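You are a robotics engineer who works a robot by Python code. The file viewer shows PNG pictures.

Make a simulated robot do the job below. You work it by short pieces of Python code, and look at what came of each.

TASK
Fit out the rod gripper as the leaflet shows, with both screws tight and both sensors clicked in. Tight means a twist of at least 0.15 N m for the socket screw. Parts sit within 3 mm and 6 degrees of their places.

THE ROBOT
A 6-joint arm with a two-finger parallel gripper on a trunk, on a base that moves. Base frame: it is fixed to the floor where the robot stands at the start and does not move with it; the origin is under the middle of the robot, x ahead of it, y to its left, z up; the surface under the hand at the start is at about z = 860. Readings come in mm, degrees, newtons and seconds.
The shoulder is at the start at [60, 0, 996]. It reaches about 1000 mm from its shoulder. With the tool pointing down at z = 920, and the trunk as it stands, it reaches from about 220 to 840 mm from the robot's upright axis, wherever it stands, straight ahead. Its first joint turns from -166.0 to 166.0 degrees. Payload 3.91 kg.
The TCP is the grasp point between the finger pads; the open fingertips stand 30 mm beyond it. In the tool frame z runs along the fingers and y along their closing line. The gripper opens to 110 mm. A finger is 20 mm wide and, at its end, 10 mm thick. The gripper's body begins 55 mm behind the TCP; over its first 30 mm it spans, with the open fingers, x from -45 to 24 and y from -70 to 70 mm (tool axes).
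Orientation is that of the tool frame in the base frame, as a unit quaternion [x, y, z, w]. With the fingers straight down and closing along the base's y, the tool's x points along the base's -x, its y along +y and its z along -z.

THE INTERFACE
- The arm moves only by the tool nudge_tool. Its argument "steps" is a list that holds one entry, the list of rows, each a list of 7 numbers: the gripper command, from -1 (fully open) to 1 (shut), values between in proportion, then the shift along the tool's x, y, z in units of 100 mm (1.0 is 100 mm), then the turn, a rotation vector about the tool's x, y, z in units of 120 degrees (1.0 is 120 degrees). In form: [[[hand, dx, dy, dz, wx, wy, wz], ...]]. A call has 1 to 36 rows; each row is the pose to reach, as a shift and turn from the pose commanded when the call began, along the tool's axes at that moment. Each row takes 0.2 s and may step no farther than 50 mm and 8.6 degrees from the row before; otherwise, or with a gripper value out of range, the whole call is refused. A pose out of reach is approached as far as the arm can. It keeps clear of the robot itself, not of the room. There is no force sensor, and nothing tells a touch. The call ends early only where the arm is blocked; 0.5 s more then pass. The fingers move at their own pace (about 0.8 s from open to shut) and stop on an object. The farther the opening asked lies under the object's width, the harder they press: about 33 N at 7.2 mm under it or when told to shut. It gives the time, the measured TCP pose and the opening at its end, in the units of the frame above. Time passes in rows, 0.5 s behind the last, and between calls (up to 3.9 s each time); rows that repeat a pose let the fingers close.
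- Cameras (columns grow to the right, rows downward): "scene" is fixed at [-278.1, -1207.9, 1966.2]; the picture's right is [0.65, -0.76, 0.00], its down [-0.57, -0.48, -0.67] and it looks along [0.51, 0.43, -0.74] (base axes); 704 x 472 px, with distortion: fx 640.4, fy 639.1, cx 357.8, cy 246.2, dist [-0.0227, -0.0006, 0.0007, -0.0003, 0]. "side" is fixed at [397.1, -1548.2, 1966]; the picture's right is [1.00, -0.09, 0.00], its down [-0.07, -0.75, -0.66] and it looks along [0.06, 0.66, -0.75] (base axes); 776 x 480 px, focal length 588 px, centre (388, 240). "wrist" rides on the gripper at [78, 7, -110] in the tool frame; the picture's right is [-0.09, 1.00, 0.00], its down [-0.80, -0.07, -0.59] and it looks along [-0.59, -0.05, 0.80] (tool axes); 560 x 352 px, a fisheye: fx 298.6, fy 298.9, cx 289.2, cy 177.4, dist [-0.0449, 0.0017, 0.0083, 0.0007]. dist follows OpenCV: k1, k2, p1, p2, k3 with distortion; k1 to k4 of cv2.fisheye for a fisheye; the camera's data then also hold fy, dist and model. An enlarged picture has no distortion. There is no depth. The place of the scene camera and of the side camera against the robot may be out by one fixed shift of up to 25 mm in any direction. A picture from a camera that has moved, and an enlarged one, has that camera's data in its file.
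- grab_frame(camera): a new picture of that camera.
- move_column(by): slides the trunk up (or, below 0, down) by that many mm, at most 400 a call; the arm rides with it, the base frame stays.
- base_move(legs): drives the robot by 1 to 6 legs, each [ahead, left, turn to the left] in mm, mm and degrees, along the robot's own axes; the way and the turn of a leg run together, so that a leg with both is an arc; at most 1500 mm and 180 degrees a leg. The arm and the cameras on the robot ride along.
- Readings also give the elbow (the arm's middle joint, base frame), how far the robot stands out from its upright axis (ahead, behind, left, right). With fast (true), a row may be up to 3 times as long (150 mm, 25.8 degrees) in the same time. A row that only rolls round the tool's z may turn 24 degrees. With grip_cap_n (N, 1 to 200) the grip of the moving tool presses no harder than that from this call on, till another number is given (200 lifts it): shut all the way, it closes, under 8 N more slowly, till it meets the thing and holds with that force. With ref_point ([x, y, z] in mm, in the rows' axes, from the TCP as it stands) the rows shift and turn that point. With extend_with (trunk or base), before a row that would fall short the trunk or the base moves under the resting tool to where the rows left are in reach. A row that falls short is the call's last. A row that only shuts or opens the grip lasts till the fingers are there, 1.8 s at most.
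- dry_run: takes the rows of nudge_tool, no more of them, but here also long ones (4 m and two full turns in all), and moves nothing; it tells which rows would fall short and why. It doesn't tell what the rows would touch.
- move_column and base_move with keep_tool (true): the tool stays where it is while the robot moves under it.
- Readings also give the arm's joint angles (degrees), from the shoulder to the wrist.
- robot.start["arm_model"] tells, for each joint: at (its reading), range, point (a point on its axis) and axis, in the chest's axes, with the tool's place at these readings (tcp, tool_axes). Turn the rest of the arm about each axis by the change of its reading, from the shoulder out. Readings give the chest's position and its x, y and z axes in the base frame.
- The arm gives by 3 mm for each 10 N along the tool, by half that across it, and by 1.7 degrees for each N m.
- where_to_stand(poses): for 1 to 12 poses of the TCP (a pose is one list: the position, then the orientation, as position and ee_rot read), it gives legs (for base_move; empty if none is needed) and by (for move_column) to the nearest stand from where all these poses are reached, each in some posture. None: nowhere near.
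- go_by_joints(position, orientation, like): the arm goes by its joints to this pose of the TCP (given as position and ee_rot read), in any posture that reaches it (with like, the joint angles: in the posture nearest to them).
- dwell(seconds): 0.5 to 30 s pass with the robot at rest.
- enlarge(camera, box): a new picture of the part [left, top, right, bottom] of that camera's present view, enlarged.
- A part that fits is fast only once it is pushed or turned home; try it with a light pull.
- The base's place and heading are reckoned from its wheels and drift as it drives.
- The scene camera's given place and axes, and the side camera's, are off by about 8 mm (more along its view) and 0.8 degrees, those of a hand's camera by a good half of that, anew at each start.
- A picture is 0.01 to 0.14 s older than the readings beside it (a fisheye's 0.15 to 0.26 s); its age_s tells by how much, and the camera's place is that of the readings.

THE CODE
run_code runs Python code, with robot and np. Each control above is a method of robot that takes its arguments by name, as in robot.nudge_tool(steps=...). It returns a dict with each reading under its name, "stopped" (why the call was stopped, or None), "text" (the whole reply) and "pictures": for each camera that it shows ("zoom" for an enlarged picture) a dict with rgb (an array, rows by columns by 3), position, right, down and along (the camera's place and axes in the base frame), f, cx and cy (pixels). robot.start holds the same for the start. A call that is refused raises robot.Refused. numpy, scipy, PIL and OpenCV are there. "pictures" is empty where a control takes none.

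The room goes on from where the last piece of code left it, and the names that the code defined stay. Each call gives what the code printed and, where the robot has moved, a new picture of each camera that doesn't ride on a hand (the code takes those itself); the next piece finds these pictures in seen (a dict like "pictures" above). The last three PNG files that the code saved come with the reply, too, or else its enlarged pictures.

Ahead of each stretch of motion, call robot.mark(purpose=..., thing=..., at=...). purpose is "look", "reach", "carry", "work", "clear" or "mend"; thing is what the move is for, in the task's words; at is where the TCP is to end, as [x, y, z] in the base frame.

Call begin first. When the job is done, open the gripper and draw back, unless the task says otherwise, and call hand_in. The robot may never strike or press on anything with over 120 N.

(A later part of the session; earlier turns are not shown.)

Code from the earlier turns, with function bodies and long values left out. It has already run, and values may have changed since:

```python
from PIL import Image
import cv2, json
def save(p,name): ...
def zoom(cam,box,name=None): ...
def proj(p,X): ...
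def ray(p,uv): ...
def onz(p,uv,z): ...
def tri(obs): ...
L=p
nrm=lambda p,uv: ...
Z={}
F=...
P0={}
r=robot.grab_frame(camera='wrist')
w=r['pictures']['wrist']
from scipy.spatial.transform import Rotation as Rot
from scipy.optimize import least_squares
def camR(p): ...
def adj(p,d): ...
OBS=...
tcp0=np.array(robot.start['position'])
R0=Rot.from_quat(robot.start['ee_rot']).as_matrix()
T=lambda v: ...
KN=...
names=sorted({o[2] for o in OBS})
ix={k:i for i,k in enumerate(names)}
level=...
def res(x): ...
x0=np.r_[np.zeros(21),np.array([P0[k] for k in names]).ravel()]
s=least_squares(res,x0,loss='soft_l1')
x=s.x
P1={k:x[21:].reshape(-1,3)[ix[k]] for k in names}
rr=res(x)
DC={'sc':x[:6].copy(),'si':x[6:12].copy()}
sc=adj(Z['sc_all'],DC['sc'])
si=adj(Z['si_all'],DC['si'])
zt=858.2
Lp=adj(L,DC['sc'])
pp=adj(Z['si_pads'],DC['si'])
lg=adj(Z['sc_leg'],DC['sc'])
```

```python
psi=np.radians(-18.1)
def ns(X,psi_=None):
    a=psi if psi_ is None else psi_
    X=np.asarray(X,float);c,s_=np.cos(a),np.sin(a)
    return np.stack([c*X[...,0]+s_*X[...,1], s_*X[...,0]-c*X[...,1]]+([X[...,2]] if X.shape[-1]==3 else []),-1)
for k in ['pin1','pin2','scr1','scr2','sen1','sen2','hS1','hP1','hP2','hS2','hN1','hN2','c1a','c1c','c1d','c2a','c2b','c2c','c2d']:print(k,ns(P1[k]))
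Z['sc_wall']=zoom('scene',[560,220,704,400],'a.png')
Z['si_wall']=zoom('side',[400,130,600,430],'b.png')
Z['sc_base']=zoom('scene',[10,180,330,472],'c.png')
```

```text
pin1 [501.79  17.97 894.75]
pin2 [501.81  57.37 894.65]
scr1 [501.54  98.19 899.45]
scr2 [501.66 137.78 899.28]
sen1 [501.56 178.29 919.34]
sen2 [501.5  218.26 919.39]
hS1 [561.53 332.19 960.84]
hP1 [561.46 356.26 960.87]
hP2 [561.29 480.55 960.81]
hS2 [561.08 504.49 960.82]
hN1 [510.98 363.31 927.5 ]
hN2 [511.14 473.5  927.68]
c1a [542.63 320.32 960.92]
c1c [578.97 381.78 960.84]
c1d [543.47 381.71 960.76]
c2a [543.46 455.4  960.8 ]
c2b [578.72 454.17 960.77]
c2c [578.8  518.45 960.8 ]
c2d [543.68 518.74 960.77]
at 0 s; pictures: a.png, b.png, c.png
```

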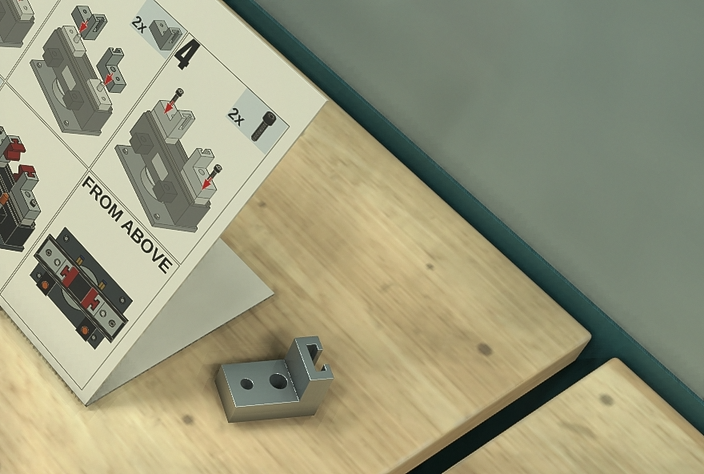

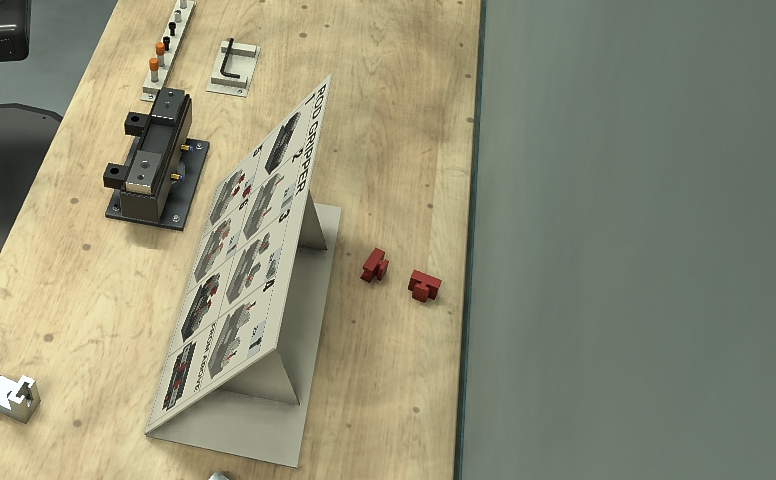

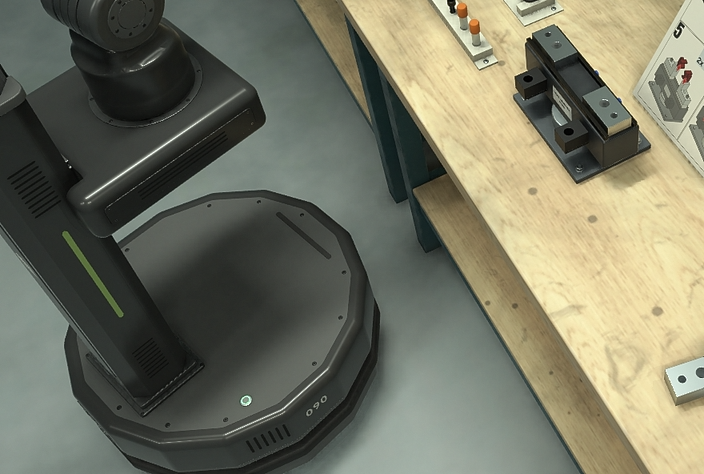

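```python
a=adj(Z['sc_wall'],DC['sc']);b=adj(Z['si_wall'],DC['si'])
for z in (760,800,830,860,900):
    print(z,ns(onz(a,np.array([(258,0),(704,398)],float),z)),ns(onz(b,np.array([(486,0),(462,479)],float),z)))
print('gussets',ns(onz(b,np.array([(327,249),(299,404),(341,207),(297,466),(146,435)],float),zt+1)))
print(ns(tri([(Lp,(277,20)),(b,(329,75))])[0]),ns(tri([(a,(327,101)),(b,(275,348))])[0]))
c=adj(Z['sc_base'],DC['sc'])
print('legfoot',ns(onz(c,np.array([(427,253),(396,203)],float),0)))
for z in (150,200,250):print(z,ns(onz(c,np.array([(414,191),(570,470)],float),z)))
for z in (150,200,250,300):print(z,onz(c,np.array([(270,191),(340,222),(371,275),(355,343),(205,438)],float),z).round(0).tolist())
```

```text
760 [[1143.64  532.48  760.  ]
 [1141.66 1057.11  760.  ]] [[1057.99 -279.13  760.  ]
 [1058.63  754.13  760.  ]]
800 [[1108.73  555.48  800.  ]
 [1106.82 1062.71  800.  ]] [[1050.95 -225.13  800.  ]
 [1051.58  773.55  800.  ]]
830 [[1082.55  572.73  830.  ]
 [1080.69 1066.91  830.  ]] [[1045.68 -184.64  830.  ]
 [1046.28  788.12  830.  ]]
860 [[1056.38  589.98  860.  ]
 [1054.56 1071.11  860.  ]] [[1040.4  -144.14  860.  ]
 [1040.99  802.69  860.  ]]
900 [[1021.47  612.98  900.  ]
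 [1019.72 1076.72  900.  ]] [[1033.36  -90.15  900.  ]
 [1033.93  822.11  900.  ]]
gussets [[833.19 493.69 859.2 ]
 [832.93 747.39 859.2 ]
 [842.72 410.49 859.2 ]
 [843.8  830.17 859.2 ]
 [653.2  831.79 859.2 ]]
[ 799.97  418.27 1127.86] [ 802.65  832.14 1121.9 ]
legfoot [[ 433.16  -57.41    0.  ]
 [ 430.63 -220.82   -0.  ]]
150 [[ 451.49 -119.53  150.  ]
 [ 428.36  590.9   150.  ]]
200 [[441.57 -82.49 200.  ]
 [419.07 608.39 200.  ]]
250 [[431.64 -45.45 250.  ]
 [409.79 625.87 250.  ]]
150 [[262.0, 212.0, 150.0], [308.0, 33.0, 150.0], [263.0, -117.0, 150.0], [140.0, -210.0, 150.0], [-164.0, -148.0, 150.0]]
200 [[247.0, 173.0, 200.0], [291.0, -1.0, 200.0], [248.0, -146.0, 200.0], [128.0, -237.0, 200.0], [-167.0, -177.0, 200.0]]
250 [[232.0, 135.0, 250.0], [275.0, -35.0, 250.0], [233.0, -176.0, 250.0], [116.0, -264.0, 250.0], [-171.0, -206.0, 250.0]]
300 [[216.0, 96.0, 300.0], [258.0, -68.0, 300.0], [217.0, -206.0, 300.0], [104.0, -291.0, 300.0], [-175.0, -234.0, 300.0]]
at 0 s; pictures: none, as the robot has not moved
```

```python
from scipy.interpolate import PchipInterpolator
RD=np.diag([-1.,1,-1])
def Rz(deg): return Rot.from_euler('z',deg,degrees=True).as_matrix()
def Ryaw(deg): return Rz(deg)@RD
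def gcmd(o): return float(np.clip(1-o/55.,-1,1))
class S: pass
st=S();st.p=np.array(robot.start['position'],float);st.R=Ryaw(0.1);st.o=110.;st.r=robot.start;st.log=[]
def yawof(R): return np.degrees(np.arctan2(-R[1,0],-R[0,0]))
def plan(wps,v=40.,wdeg=7.5,n=None,ease=True):
    P=[st.p];Rs=[st.R];O=[st.o]
    for w_ in wps:
        P.append(np.array(w_[0],float));Rs.append(w_[1] if len(w_)>1 and w_[1] is not None else Rs[-1]);O.append(w_[2] if len(w_)>2 and w_[2] is not None else O[-1])
    cost=[0]
    for i in range(1,len(P)):
        cost.append(cost[-1]+max(np.linalg.norm(P[i]-P[i-1])/v,np.degrees(Rot.from_matrix(Rs[i]@Rs[i-1].T).magnitude())/wdeg,0.2))
    cost=np.array(cost);fp=PchipInterpolator(cost,np.array(P));fo=PchipInterpolator(cost,np.array(O))
    from scipy.spatial.transform import Slerp
    sl=Slerp(cost,Rot.from_matrix(np.array(Rs)))
    N=n or int(np.ceil(cost[-1]))+(2 if ease and cost[-1]>1.5 else 0)
    while True:
        wgt=np.ones(N)
        if ease and N>=4: wgt[0]=0.45;wgt[-1]=0.3;wgt[-2]=0.7;wgt[1]=0.85
        u=np.clip(np.cumsum(wgt)/wgt.sum()*cost[-1],0,cost[-1])
        pp_=fp(u);RR=sl(u).as_matrix();oo=fo(u)
        dp=np.linalg.norm(np.diff(np.vstack([st.p,pp_]),axis=0),axis=1)
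        al=np.concatenate([st.R[None],RR]);dr=np.degrees(Rot.from_matrix(al[1:]@al[:-1].transpose(0,2,1)).magnitude())
        if dp.max()<49 and dr.max()<max(8.4,wdeg*1.04):break
        N+=1
    return [(pp_[i],RR[i],oo[i]) for i in range(N)]
def torows(poses):
    rows=[]
    for p_,R_,o_ in poses:
        d=st.R.T@(p_-st.p)/100;w_=Rot.from_matrix(st.R.T@R_).as_rotvec(degrees=True)/120
        rows.append([gcmd(o_)]+[float(t) for t in d]+[float(t) for t in w_])
    return rows
def report(r):
    Rm=Rot.from_quat(r['ee_rot']).as_matrix();e=np.array(r['position'])-st.p
    er=Rot.from_matrix(Rm@st.R.T).as_rotvec(degrees=True)
    print('t',r['t'],'pos',r['position'],'err',e.round(2),'rot err',er.round(2),'open',r['opening'],'J',r['joint angles'],'stop',r['stopped'])
def run(poses,quiet=False,**kw):
    r=robot.nudge_tool(steps=[torows(poses)],**kw)
    st.p,st.R,st.o=np.array(poses[-1][0],float),poses[-1][1],poses[-1][2];st.r=r;st.log.append((st.p.copy(),st.R.copy(),{k:v for k,v in r.items() if k!='pictures'}))
    if not quiet or r['stopped']: report(r)
    if r['stopped']: print(r['text'])
    return r
def go(wps,v=40.,wdeg=7.5,n=None,ease=True,**kw): return run(plan(wps,v,wdeg,n,ease),**kw)
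Rb=Ryaw(-18.1)
pg=P1['pin1']+[0,0,52]
ps=plan([(pg+[5,14,45],Rb,40),(pg,Rb,34)])
print(len(ps),robot.dry_run(steps=[torows(ps)])['text'])
robot.mark(purpose='reach',thing='first dowel pin',at=list(map(float,P1['pin1']+[0,0,18])))
r=run(ps);print(r['text']);print(r['pictures'].keys())
w=robot.grab_frame(camera='wrist')['pictures']['wrist'];save(w,'a.png');print({k:v for k,v in w.items() if k!='rgb'})
```

```text
9 every row is in reach
t 3.0 pos [471.2, -171.1, 947.3] err [-0.18  1.87  0.55] rot err [-0.1   0.13 -0.2 ] open 34.5 J [14.2, 29.4, 0.0, 94.4, -0.1, 56.2, 4.2] stop None
t: 3.0
position: [471.2, -171.1, 947.3]
ee_rot: [0.159, 0.987, -0.001, -0.001]
opening: 34.5
joint angles: [14.2, 29.4, 0.0, 94.4, -0.1, 56.2, 4.2]
elbow: [223.2, -42.1, 1396.4]
joints allow a turn about the tool's z of: [160.0, -170.0]
trunk travel left (down, up): [-411.0, 129.0]
robot x, y, heading: [0.2, -0.9, -0.2]
stands out: [539.0, 280.0, 280.0, 280.0]
chest position: [0.5, -0.8, 995.7]
chest axes: [[1.0, 0.0, -0.0009], [0.0, 1.0, 0.0005], [0.0009, -0.0005, 1.0]]
dict_keys([])
{'position': array([ 398.6, -140.8, 1058.9]), 'right': array([ 0.4 ,  0.92, -0.  ]), 'down': array([ 0.74, -0.32,  0.59]), 'along': array([ 0.54, -0.24, -0.8 ]), 'f': 298.6, 'cx': 289.2, 'cy': 177.4, 'fy': 298.9, 'dist': array([-0.04,  0.  ,  0.01,  0.  ]), 'model': 'fisheye', 'age_s': 0.233}
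at 3 s; pictures: scene, side, a.png
```

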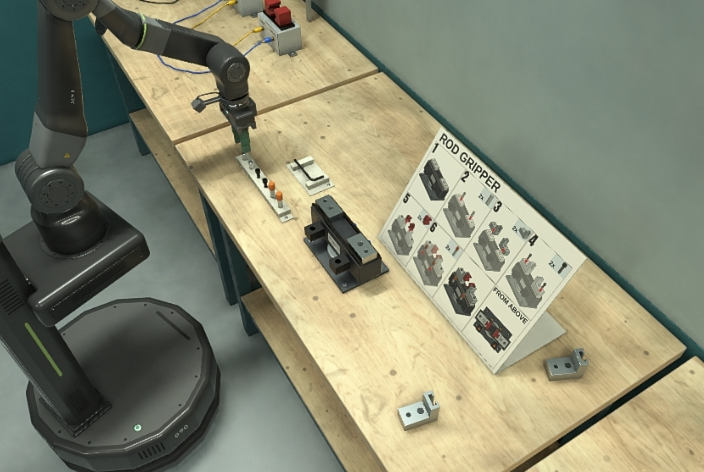

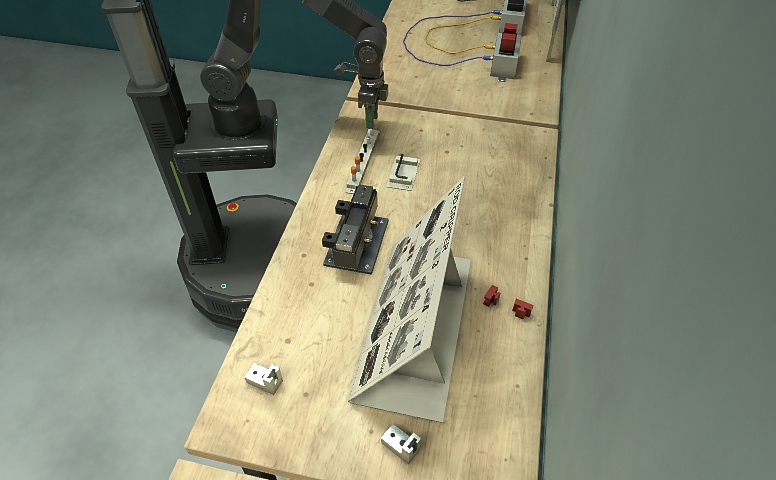

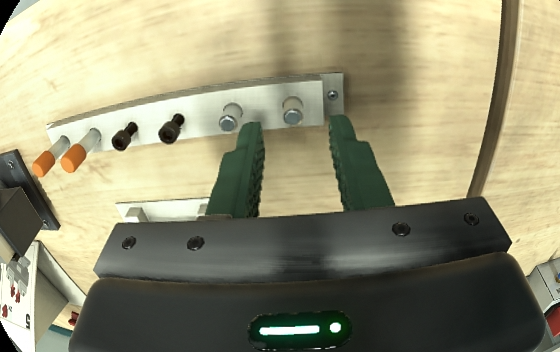

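```python
Z['w1_a']=zoom('wrist',[200,50,370,190],'a.png')
Z['sc_1']=zoom('scene',[185,100,302,178],'b.png')
Z['si_1']=zoom('side',[305,75,434,155],'c.png')
Z['w1_b']=zoom('wrist',[20,90,200,200])
def mount(w,r):
    Rm=Rot.from_quat(r['ee_rot']).as_matrix()
    return Rm.T@(w['position']-np.array(r['position'])),Rot.from_matrix(Rm.T@camR(w)).as_rotvec(degrees=True)
print(mount(Z['w0_f1'],robot.start),mount(Z['w1_a'],st.r))
print(Z['w1_a']['position'],w['position'])
```

```text
(array([  79.58,    8.26, -112.7 ]), array([-27.59, -30.15,  91.59])) (array([  78.63,    5.71, -111.48]), array([-27.63, -30.27,  91.64]))
[ 398.6 -140.8 1058.9] [ 398.6 -140.8 1058.9]
at 3 s; pictures: a.png, b.png, c.png
```

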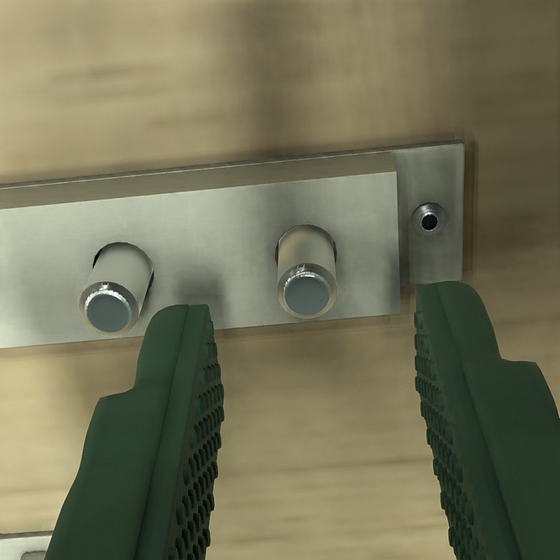

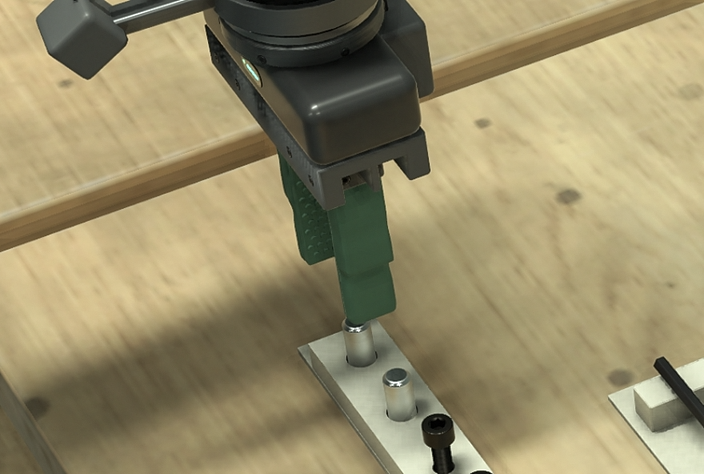

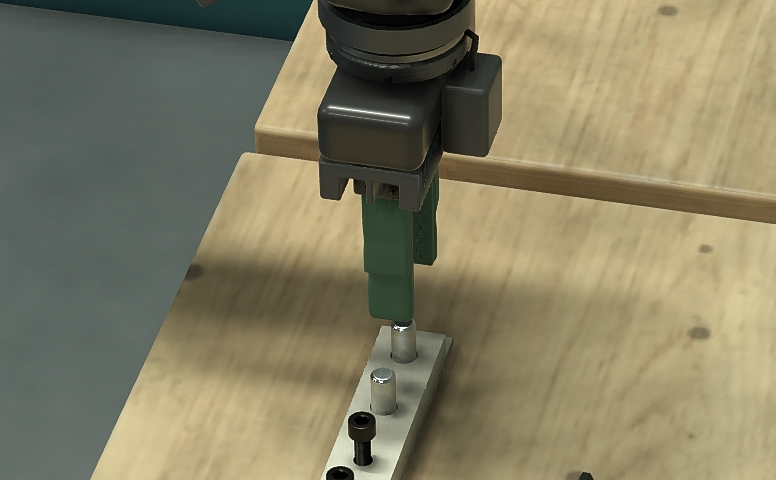

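```python
M0=np.array([78.,7,-110]);MR=Rot.from_rotvec([-27.61,-30.21,91.62],degrees=True).as_matrix()
def hand(w):
    U,_,Vt=np.linalg.svd(camR(w));R=U@Vt@MR.T
    return w['position']-R@M0,R
def wadj(p,d):
    hp,R=hand(p);q=dict(p);Rc=R@Rot.from_rotvec(np.radians(d[3:6])).as_matrix()@MR
    q['position']=hp+R@(M0+d[:3]);q['right'],q['down'],q['along']=Rc.T
    return q
for k,uv in dict(pin1=(307,295.5),pin2=(107,312),rk_c=(396,171),rk_d=(400,314)).items(): OBS.append(('w',Z['w1_a'],k,uv,1.5))
h0=hand(Z['w0_f1']);h1=hand(Z['w1_a']);print(h0[0],h1[0])
TK=[('w',Z['w0_f1'],h0,[10,-55,30],(390,219),4),('w',Z['w0_f1'],h0,[-10,-55,30],(441,374),4),('w',Z['w0_f2'],h0,[10,55,30],(151,218),4),('w',Z['w0_f2'],h0,[-10,55,30],(128,372),4),
('sc',Z['sc_h'],h0,[10,55,30],(256,304),2),('sc',Z['sc_h'],h0,[-10,55,30],(291,287),2),('sc',Z['sc_h'],h0,[10,-64,30],(447,411),3),('sc',Z['sc_h'],h0,[-10,-64,30],(484,396),3),
('si',Z['si_h'],h0,[10,-64,30],(349,294),3),('si',Z['si_h'],h0,[-10,-64,30],(395,294),3),
('w',Z['w1_a'],h1,[10,-17,30],(208,305),2),('w',Z['w1_a'],h1,[10,17,30],(416,285),2),
('sc',Z['sc_1'],h1,[10,17,30],(309,264),2),('sc',Z['sc_1'],h1,[10,-26,30],(355,325),3),('sc',Z['sc_1'],h1,[-10,-26,30],(397,311),3),
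('si',Z['si_1'],h1,[10,-26,30],(369,316),3),('si',Z['si_1'],h1,[-10,-26,30],(413,320),3),('si',Z['si_1'],h1,[-10,17,30],(436,264),2)]
# epochs: reported frame e -> world(0) by (dx,dy,dyaw,dz)
def ep_apply(q,e,c0):
    R=Rz(e[2]);q=dict(q);q['position']=R@(q['position']-c0)+c0+[e[0],e[1],e[3]]
    for k in('right','down','along'):q[k]=R@q[k]
    return q
EPC={0:np.zeros(3)};EP={0:np.zeros(4)}
PW=dict(P1);DW=np.array([-4.8,-4.8,4.4,0,0,0.]);TO=np.zeros(3)
def ba(verbose=True):
    global DW,TO
    names=sorted({o[2] for o in OBS});ix={k:i for i,k in enumerate(names)};eps=[e for e in EP if e]
    o0=24+4*len(eps)
    groups={}
    for c,p,k,uv,s_ in OBS: groups.setdefault(id(p),[c,p,[],[],[]]);g_=groups[id(p)];g_[2].append(ix[k]);g_[3].append(uv);g_[4].append(s_)
    def res(x,det=False):
        D={'sc':x[:6],'si':x[6:12]};sh=x[18:21];to=x[21:24];P=x[o0:].reshape(-1,3);r_=[];E={0:np.zeros(4)};info=[]
        for i,e in enumerate(eps):E[e]=x[24+4*i:28+4*i]
        cache={}
        def cam(c,p):
            if id(p) not in cache:
                e=p.get('ep',0);cache[id(p)]=ep_apply(wadj(p,x[12:18]),E[e],EPC[e]) if c=='w' else adj(p,D[c])
            return cache[id(p)]
        for c,p,ii,uv,s_ in groups.values():
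            e_=(proj(cam(c,p),P[ii])-np.array(uv));r_.append((e_/np.array(s_)[:,None]).ravel())
            if det: info+=[(c,names[i],t.round(1)) for i,t,u in zip(ii,e_,s_) if np.abs(t).max()>1.8*u]
        for c,p,h,v_,uv,s_ in TK:
            e=p.get('ep',0);X=h[0]+h[1]@(np.array(v_)+to);X=Rz(E[e][2])@(X-EPC[e])+EPC[e]+E[e][[0,1,3]]
            e_=proj(cam(c,p),X)-uv;r_.append(e_/s_)
            if det and np.abs(e_).max()>1.0*s_: info.append((c,v_,e_.round(1)))
        for gp in level:
            z=np.array([P[ix[k]][2] for k in gp if k in ix]);r_.append((z-z.mean())/0.3)
        r_+=[(x[:3]-sh)/8,x[3:6]/0.8,(x[6:9]-sh)/8,x[9:12]/0.8,x[12:15]/5,x[15:18]/0.5,sh/15,to/0.3]
        for e in eps:r_.append(E[e]/np.array([15,15,1.5,0.7]))
        return info if det else np.concatenate(r_)
    x0=np.r_[DC['sc'],DC['si'],DW,(DC['sc'][:3]+DC['si'][:3])/2,TO,np.array([EP[e] for e in eps]).ravel(),np.array([PW[k] for k in names]).ravel()]
    s=least_squares(res,x0,loss='soft_l1',x_scale='jac',max_nfev=25);x=s.x
    DC['sc'],DC['si'],DW,TO=x[:6].copy(),x[6:12].copy(),x[12:18].copy(),x[21:24].copy()
    for i,e in enumerate(eps):EP[e]=x[24+4*i:28+4*i].copy()
    for k in names:PW[k]=x[o0:].reshape(-1,3)[ix[k]].copy()
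    if verbose: print('cost',round(s.cost,1),DC,'DW',DW,'TO',TO,EP);print(res(x,True))
ba()
for k in['pin1','pin2','rk_c','hP1','hP2','j1b0']:print(k,PW[k])
print('pin in tool',h1[1].T@(PW['pin1']-h1[0])-TO)
save(Z['w1_b'],'a.png')
```

```text
[ 507.33   -9.37 1122.03] [ 470.26 -172.23  948.86]
cost 31.0 {'sc': array([-19.75,   8.81,   6.58,  -0.83,   0.51,   0.11]), 'si': array([-6.86, 11.04, -3.42,  0.04, -0.04, -0.17])} DW [-3.18 -2.53  2.04  0.41  0.07  0.26] TO [ 0.04 -0.01 -0.01] {0: array([0., 0., 0., 0.])}
[('si', 'j1ft', array([-0.1, -1.9])), ('w', [-10, 55, 30], array([0.8, 6. ])), ('sc', [10, 55, 30], array([-1. ,  2.3])), ('sc', [-10, -64, 30], array([-0.5, -4.5])), ('w', [10, -17, 30], array([ 2.9, -1.8])), ('w', [10, 17, 30], array([-5.1,  1.3])), ('sc', [10, 17, 30], array([1.3, 2.5])), ('sc', [-10, -26, 30], array([-0.2, -3.3])), ('si', [-10, 17, 30], array([-3.4,  2.7]))]
pin1 [ 469.57 -173.54  897.57]
pin2 [ 457.17 -211.33  897.52]
rk_c [ 460.41 -150.15  878.19]
hP1 [ 421.26 -514.97  963.95]
hP2 [ 382.52 -633.55  963.92]
j1b0 [ 154.04 -935.67  861.1 ]
pin in tool [ 0.16 -1.31 51.3 ]
at 3 s; pictures: a.png
```

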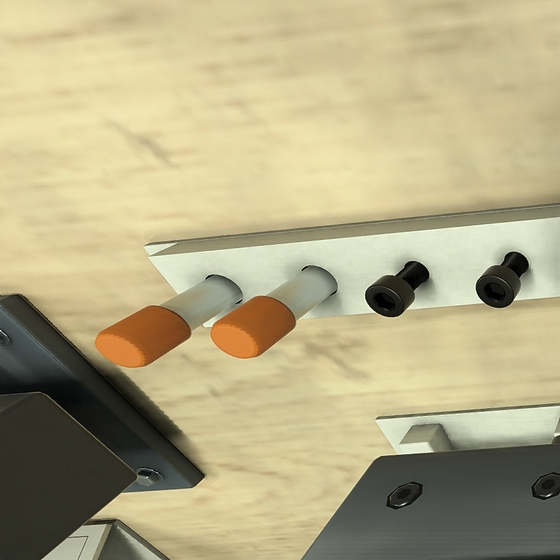

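```python
for k,uv in dict(sen1=(236,339),sen2=(122,346),scr1=(494,291),scr2=(384,301)).items(): OBS.append(('w',Z['w1_b'],k,uv,2))
def wshot():
    w=robot.grab_frame(camera='wrist')['pictures']['wrist'];w['ep']=st.ep;st.w=w;st.h=hand(w)
    print('hand',st.h[0].round(2),'-cmd',(st.h[0]-st.p).round(2),'rot',Rot.from_matrix(st.h[1]@st.R.T).as_rotvec(degrees=True).round(2))
    return w
st.ep=0
_zoom=zoom
def zoom(cam,box,name=None):
    p=_zoom(cam,[int(round(b)) for b in box],name);p['ep']=st.ep;p['cam']=cam;return p
tgt=st.p+h1[1]@np.array([0.1,-1.2,33.3])
robot.mark(purpose='reach',thing='first dowel pin',at=list(map(float,tgt)))
ps=plan([(tgt,None,28)],v=14)
run(ps)
run([(st.p,st.R,0)])
wshot()
Z['w2']=zoom('wrist',[240,90,346,196],'a.png')
zoom('scene',[185,120,302,198],'b.png');zoom('side',[305,95,434,175],'c.png');
```

```text
t 4.4 pos [469.9, -174.1, 916.8] err [-0.95  0.06  3.35] rot err [ 0.04  0.23 -0.32] open 28.6 J [14.3, 32.7, 0.0, 96.0, -0.1, 51.5, 4.1] stop None
t 5.4 pos [470.6, -174.2, 915.5] err [-0.25 -0.04  2.05] rot err [ 0.04  0.23 -0.32] open 10.5 J [14.4, 32.6, 0.0, 96.0, -0.1, 51.6, 4.0] stop None
hand [ 469.45 -173.08  916.03] -cmd [-1.4   1.08  2.57] rot [-0.03  0.39 -0.11]
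at 5 s; pictures: scene, side, a.png, b.png, c.png
```

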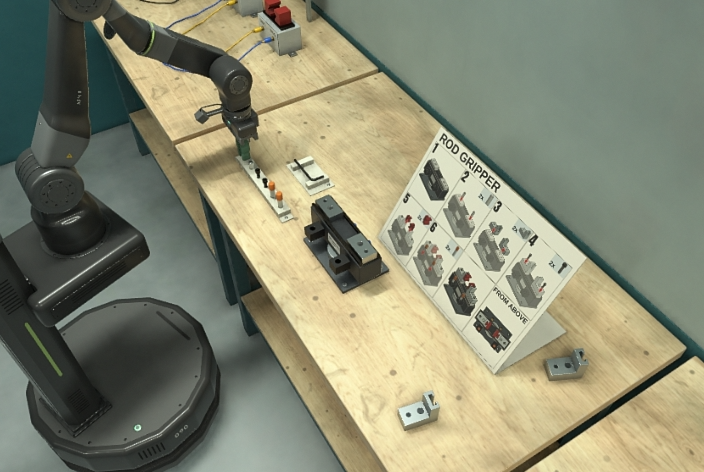

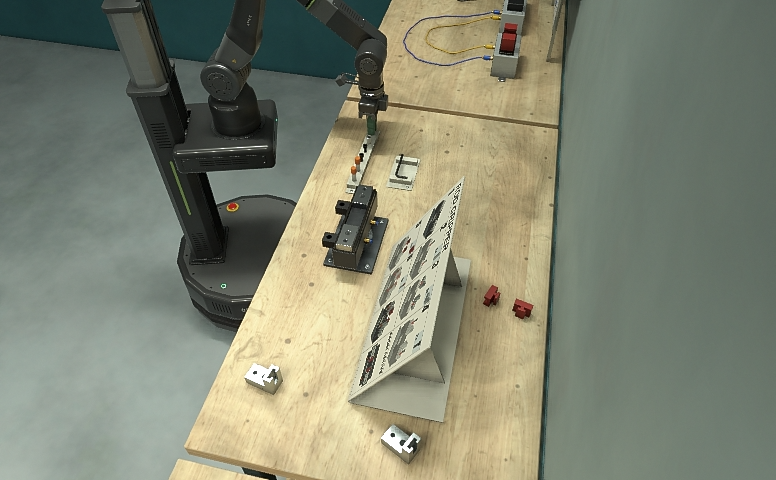

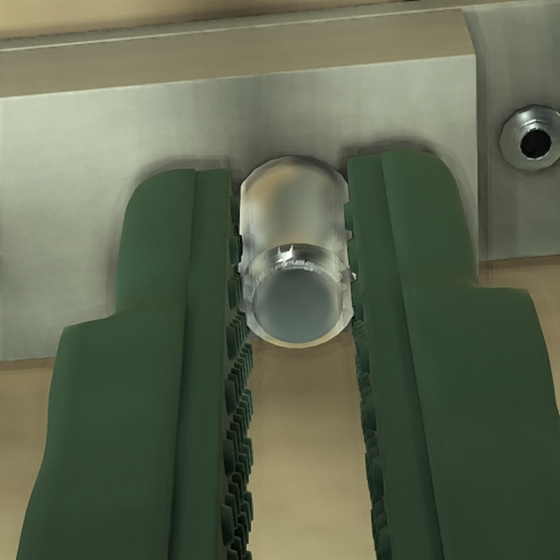

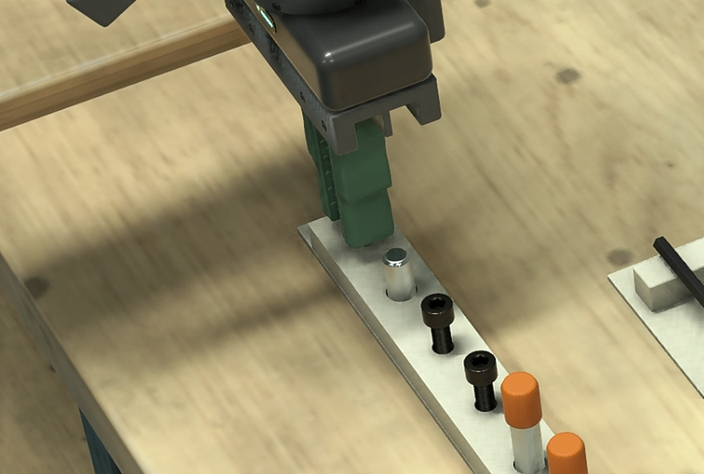

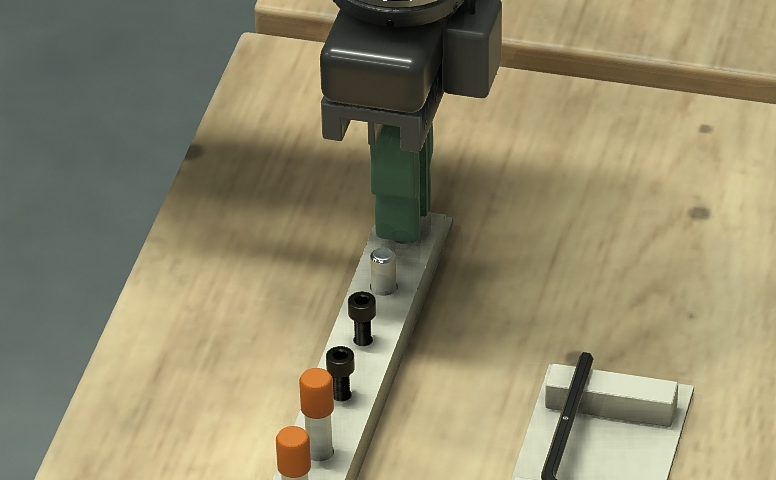

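```python
def xy(n_,s_,z=0.):
    c,s=np.cos(psi),np.sin(psi);return np.array([c*n_+s*s_,s*n_-c*s_,z])
def tcam(p):  # camera in the tool frame
    q=dict(p);Rc=Rot.from_rotvec(np.radians(DW[3:6])).as_matrix()@MR;q['position']=M0+DW[:3];q['right'],q['down'],q['along']=Rc.T;return q
print('pin top in tool',onz(tcam(Z['w2']),(298,299),18.5))
mv=xy(115,450)
end=PW['hP1']+[0,0,86]-mv
robot.mark(purpose='carry',thing='first dowel pin',at=list(map(float,PW['hP1']+[0,0,36])))
go([(st.p+[0,0,28],),(np.r_[st.p[:2]*0.8+end[:2]*0.2,st.p[2]+85],),(end,)],v=35)
before=st.r['robot x, y, heading']
r=robot.base_move(legs=[[float(mv[0]),float(mv[1]),0]]);print(r['text'])
```

```text
pin top in tool [ 1.14  0.32 18.5 ]
t 7.6 pos [450.7, -51.6, 1049.9] err [-1.06 -0.09 -0.05] rot err [ 0.04  0.23 -0.32] open 10.5 J [-2.1, 15.4, 0.0, 94.2, 0.0, 70.6, 20.4] stop None
t: 10.5
position: [417.3, -504.2, 1050.3]
ee_rot: [0.157, 0.988, -0.001, -0.003]
opening: 10.5
joint angles: [-2.2, 15.4, 0.0, 94.2, 0.0, 70.6, 20.5]
elbow: [92.0, -450.4, 1424.9]
trunk travel left (down, up): [-411.0, 129.0]
robot x, y, heading: [-33.5, -459.1, 0.2]
stands out: [498.0, 280.0, 280.0, 280.0]
chest position: [-33.1, -456.1, 996.3]
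chest axes: [[1.0, 0.001, -0.0006], [-0.001, 1.0, -0.0003], [0.0006, 0.0003, 1.0]]
at 10 s; pictures: scene, side
```

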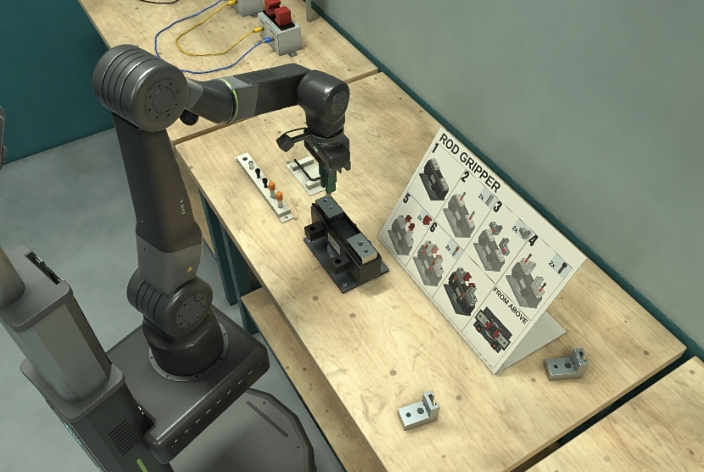

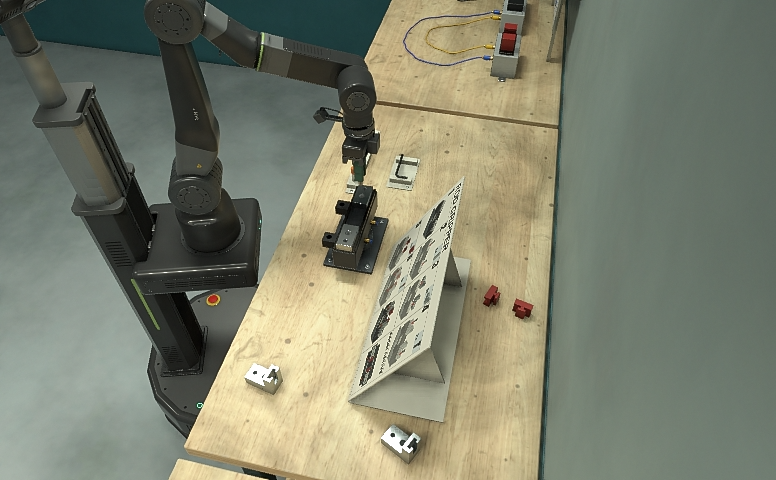

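```python
st.r=r;st.ep=1;EPC[1]=np.array([420.,-515,0]);EP[1]=np.zeros(4)
w=wshot();st.p=st.h[0].copy();st.R=Rz(0.06)@st.R
save(w,'w.png')
Z['w3_a']=zoom('wrist',[215,40,365,190],'a.png')
Z['w3_b']=zoom('wrist',[40,30,215,205],'b.png')
Z['w3_c']=zoom('wrist',[370,10,545,185],'c.png')
Z['sc_3']=zoom('scene',[275,155,392,233]);Z['si_3']=zoom('side',[295,145,424,225])
```

```text
hand [ 415.87 -504.43 1052.98] -cmd [ -35.89 -452.92    3.03] rot [-0.05  0.2  -0.04]
at 10 s; pictures: a.png, b.png, c.png
```

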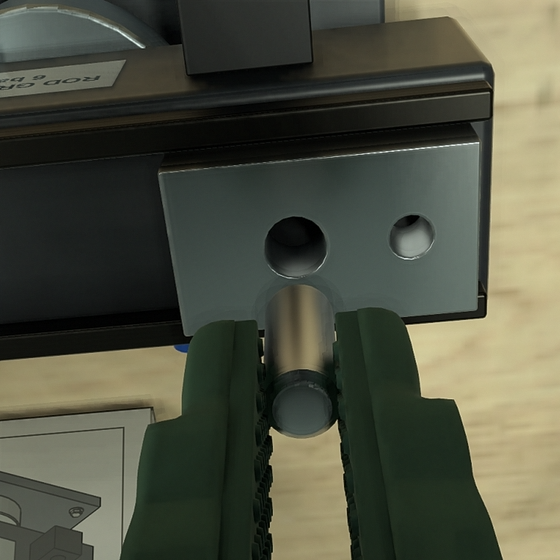

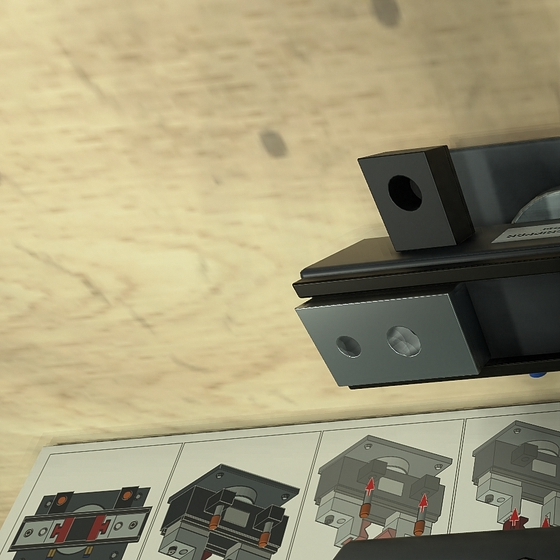

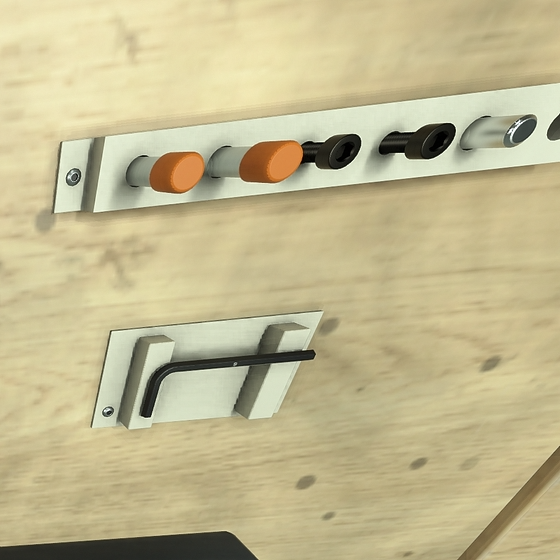

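```python
save(Z['sc_3'],'a.png');save(Z['si_3'],'b.png');save(w,'c.png')
```

```text
at 10 s; pictures: a.png, b.png, c.png
```

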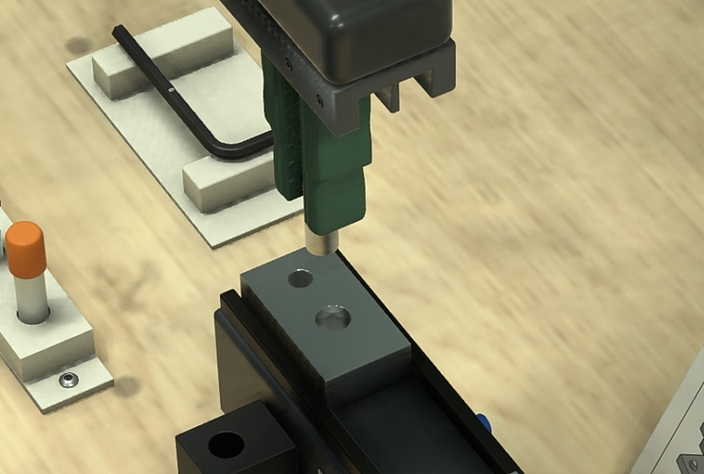

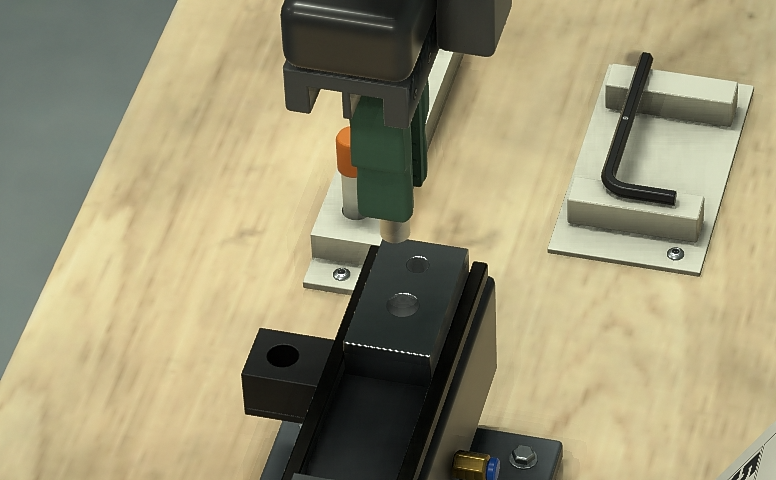

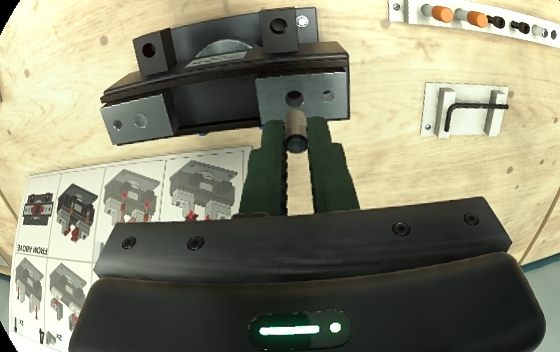

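```python
def addw(key,d,s_=1.5):
    for k,uv in d.items(): OBS.append(('w',Z[key],k,uv,s_))
addw('w3_a',dict(hP1=(296,247),hS1=(412,237),c1d=(159,171),c1a=(479,140),c1c=(183,337)))
addw('w3_b',dict(hP2=(403.5,341.5),hS2=(348,346.5),hN2=(404,192.5),c2d=(295,307),c2a=(450,292),c2b=(477,374),c2c=(338,385)),1.2)
addw('w3_c',dict(rackscrew=(73,177),keyscrew=(108,411),sen2=(187,172),sen1=(286,161),scr2=(346,149),scr1=(439,139),pin2=(522,130),kp1=(110,330),kp2=(91,427),rkp=(62,141),rk_a=(105,136)))
for k,uv in dict(hP1=(333,317),hS1=(300.5,278),hN1=(226,444.5)).items():OBS.append(('sc',Z['sc_3'],k,uv,1))
for k,uv in dict(hP1=(402,304.5),hS1=(416,264.5),hN1=(283,355.5)).items():OBS.append(('si',Z['si_3'],k,uv,1))
ba()
def cur(X,e=None):
    e=st.ep if e is None else e;E=EP[e];return (np.asarray(X,float)-EPC[e]-E[[0,1,3]])@Rz(E[2])+EPC[e]
def C(p):  # calibrated camera in the present reported frame
    if p['cam']=='wrist': q=ep_apply(wadj(p,DW),EP[p['ep']],EPC[p['ep']])
    else: q=adj(p,DC[p['cam'][:2]])
    q['position']=cur(q['position'])
    for k in('right','down','along'):q[k]=q[k]@Rz(EP[st.ep][2])
    return q
for k,p_ in Z.items():
    p_.setdefault('ep',0);p_.setdefault('cam',{'sc':'scene','si':'side'}.get(k[:2],'wrist'))
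def circ(c,r_,R=np.eye(3),n=24):
    t=np.linspace(0,2*np.pi,n,endpoint=False);return np.array(c)+np.stack([np.cos(t)*r_,np.sin(t)*r_,0*t],1)@R.T
def overlay(p,sets,box=None,k=2,lines=False):
    im=np.asarray(p['rgb']).astype(np.uint8);q=C(p)
    if box is None: box=[0,0,im.shape[1],im.shape[0]]
    im=cv2.resize(im[box[1]:box[3],box[0]:box[2]],None,fx=k,fy=k,interpolation=cv2.INTER_CUBIC)
    cols=[(255,0,0),(0,255,0),(0,200,255),(255,0,255),(255,255,0)]
    for i,X in enumerate(sets):
        uv=(proj(q,np.atleast_2d(X))-box[:2])*k-0.5
        for u in uv: cv2.circle(im,(int(u[0]*16),int(u[1]*16)),20,cols[i%5],-1,cv2.LINE_AA,4)
    return im
def strip(ims,name):
    h=max(i.shape[0] for i in ims);Image.fromarray(np.hstack([np.pad(i,((0,h-i.shape[0]),(0,4),(0,0))) for i in ims])).save(name)
def TP(v,h=None):
    h=h or st.h;return h[0]+(np.asarray(v,float)+TO)@h[1].T
pt=onz(tcam(Z['w3_a']),(303,409),18.5);print('pin top',pt,'hole',cur(PW['hP1']),st.h[1].T@(cur(PW['hP1'])-st.h[0]))
sets=[circ(cur(PW['hP1']),6.5),TP(circ([pt[0],pt[1],19.7],6)),TP(circ([pt[0],pt[1],49],6))]
strip([overlay(Z['w3_a'],sets,[200,190,400,460],3),overlay(Z['sc_3'],sets,[260,180,400,350],4),overlay(Z['si_3'],sets,[330,170,470,340],4)],'a.png')
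```

```text
cost 52.1 {'sc': array([-20.9 ,  12.38,   9.69,  -0.99,   0.54,   0.04]), 'si': array([-1.95, 11.46, -0.97, -0.04,  0.17, -0.14])} DW [-2.8  -4.13  0.97 -0.06  0.14  0.02] TO [ 0.11 -0.03 -0.  ] {0: array([0., 0., 0., 0.]), 1: array([ 3.58, -8.09, -0.23,  0.58])}
[('si', 'c1a', array([ 2.2, -1.2])), ('si', 'j1ft', array([-0.1, -2. ])), ('w', 'pin1', array([-1.9,  1.3])), ('w', 'pin2', array([-2.8, -0.1])), ('w', 'c2a', array([-2.3,  0.8])), ('w', [-10, 55, 30], array([-2.9,  5.2])), ('sc', [-10, 55, 30], array([ 1.3, -2.1])), ('sc', [-10, -64, 30], array([-0.2, -5.4])), ('si', [-10, -64, 30], array([-4.3, -2.8])), ('w', [10, -17, 30], array([ 4.5, -1.8])), ('w', [10, 17, 30], array([-4.8,  1.4])), ('sc', [-10, -26, 30], array([-0. , -4.1])), ('si', [-10, -26, 30], array([-3.2,  0.3])), ('si', [-10, 17, 30], array([-4.4,  1.8]))]
pin top [ 0.6   0.12 18.5 ] hole [ 418.32 -505.47  962.03] [-2.93 -0.05 90.94]
at 10 s; pictures: a.png
```

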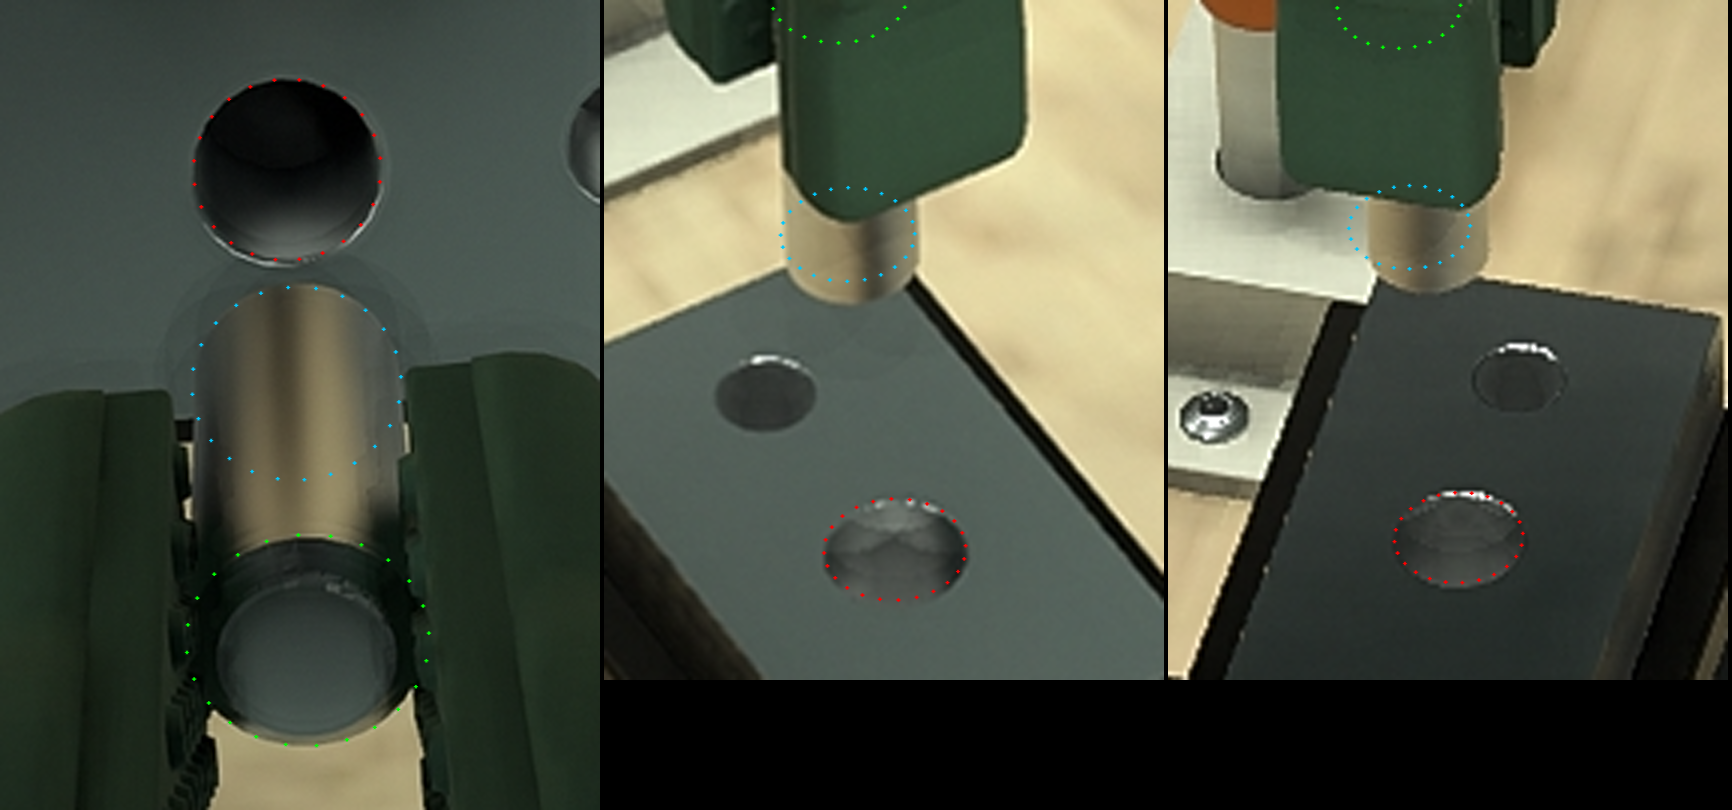

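```python
M0=np.array([79.4,7,-111.9]);DW[:3]-=[1.4,0,-1.9]
h0n=hand(Z['w0_f1']);h1n=hand(Z['w1_a'])
TK=[(c,p,(h0n if h is h0 else h1n),v_,uv,s_) for c,p,h,v_,uv,s_ in TK];h0,h1=h0n,h1n
# pad faces lie ~0.7 mm behind the bumps
TK=[(c,p,h,[v_[0],v_[1]+np.sign(v_[1])*0.7*(abs(v_[1]) in(17,55)),v_[2]],uv,s_) for c,p,h,v_,uv,s_ in TK]
st.h=hand(w);st.p=st.h[0].copy()
ba()
pb,e=tri([(C(Z['sc_3']),(321.75,244)),(C(Z['si_3']),(395.25,232.75))]);print(pb,e,st.h[1].T@(pb-st.h[0]))
pt=onz(tcam(Z['w3_a']),(303,409),18.5);print('pin top',pt,'hole',cur(PW['hP1']),st.h[1].T@(cur(PW['hP1'])-st.h[0]))
print('hole - pinbottom',ns(cur(PW['hP1'])-pb))
print('pin2',PW['pin2'],'rack',PW['rk_c'],'table',PW['j1b0'],st.h[1])
sets=[circ(cur(PW['hP1']),6.5),TP(circ([pt[0],pt[1],19.7],6)),TP(circ([pt[0],pt[1],49],6))]
strip([overlay(Z['w3_a'],sets,[200,190,400,460],3),overlay(Z['sc_3'],sets,[260,180,400,350],4),overlay(Z['si_3'],sets,[330,170,470,340],4)],'a.png')
```

```text
cost 46.5 {'sc': array([-20.18,  10.17,  10.21,  -1.  ,   0.55,   0.07]), 'si': array([-0.95,  9.39, -0.43, -0.07,  0.16, -0.13])} DW [-3.51 -4.14  1.51 -0.04  0.14 -0.03] TO [ 0.11 -0.03 -0.  ] {0: array([0., 0., 0., 0.]), 1: array([ 3.82, -8.99, -0.26,  0.34])}
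[('si', 'c1a', array([ 2.2, -1.2])), ('si', 'j1ft', array([-0.1, -2. ])), ('w', 'pin2', array([-2.7, -0. ])), ('w', 'c2a', array([-2.3,  0.8])), ('w', [-10, np.float64(55.7), 30], array([-1.3,  4.6])), ('sc', [-10, np.float64(-64.0), 30], array([ 0.1, -4.5])), ('si', [-10, np.float64(-64.0), 30], array([-3.6, -1.8])), ('sc', [-10, np.float64(-26.0), 30], array([ 0.4, -3.7])), ('si', [-10, np.float64(17.7), 30], array([-3.4,  1.6]))]
[ 417.65 -502.93  998.23] [array([-0.1, -0.1]), array([0. , 0.3])] [ 0.01  2.08 52.85]
pin top [ 0.5  0.1 18.5] hole [ 419.08 -505.74  961.21] [-2.34 -0.07 89.86]
hole - pinbottom [  2.24   2.22 -37.02]
pin2 [ 458.28 -212.15  895.46] rack [ 461.58 -150.13  875.62] table [ 154.66 -936.89  859.19] [[-0.95  0.31 -0.  ]
 [ 0.31  0.95 -0.  ]
 [ 0.   -0.   -1.  ]]
at 10 s; pictures: a.png
```

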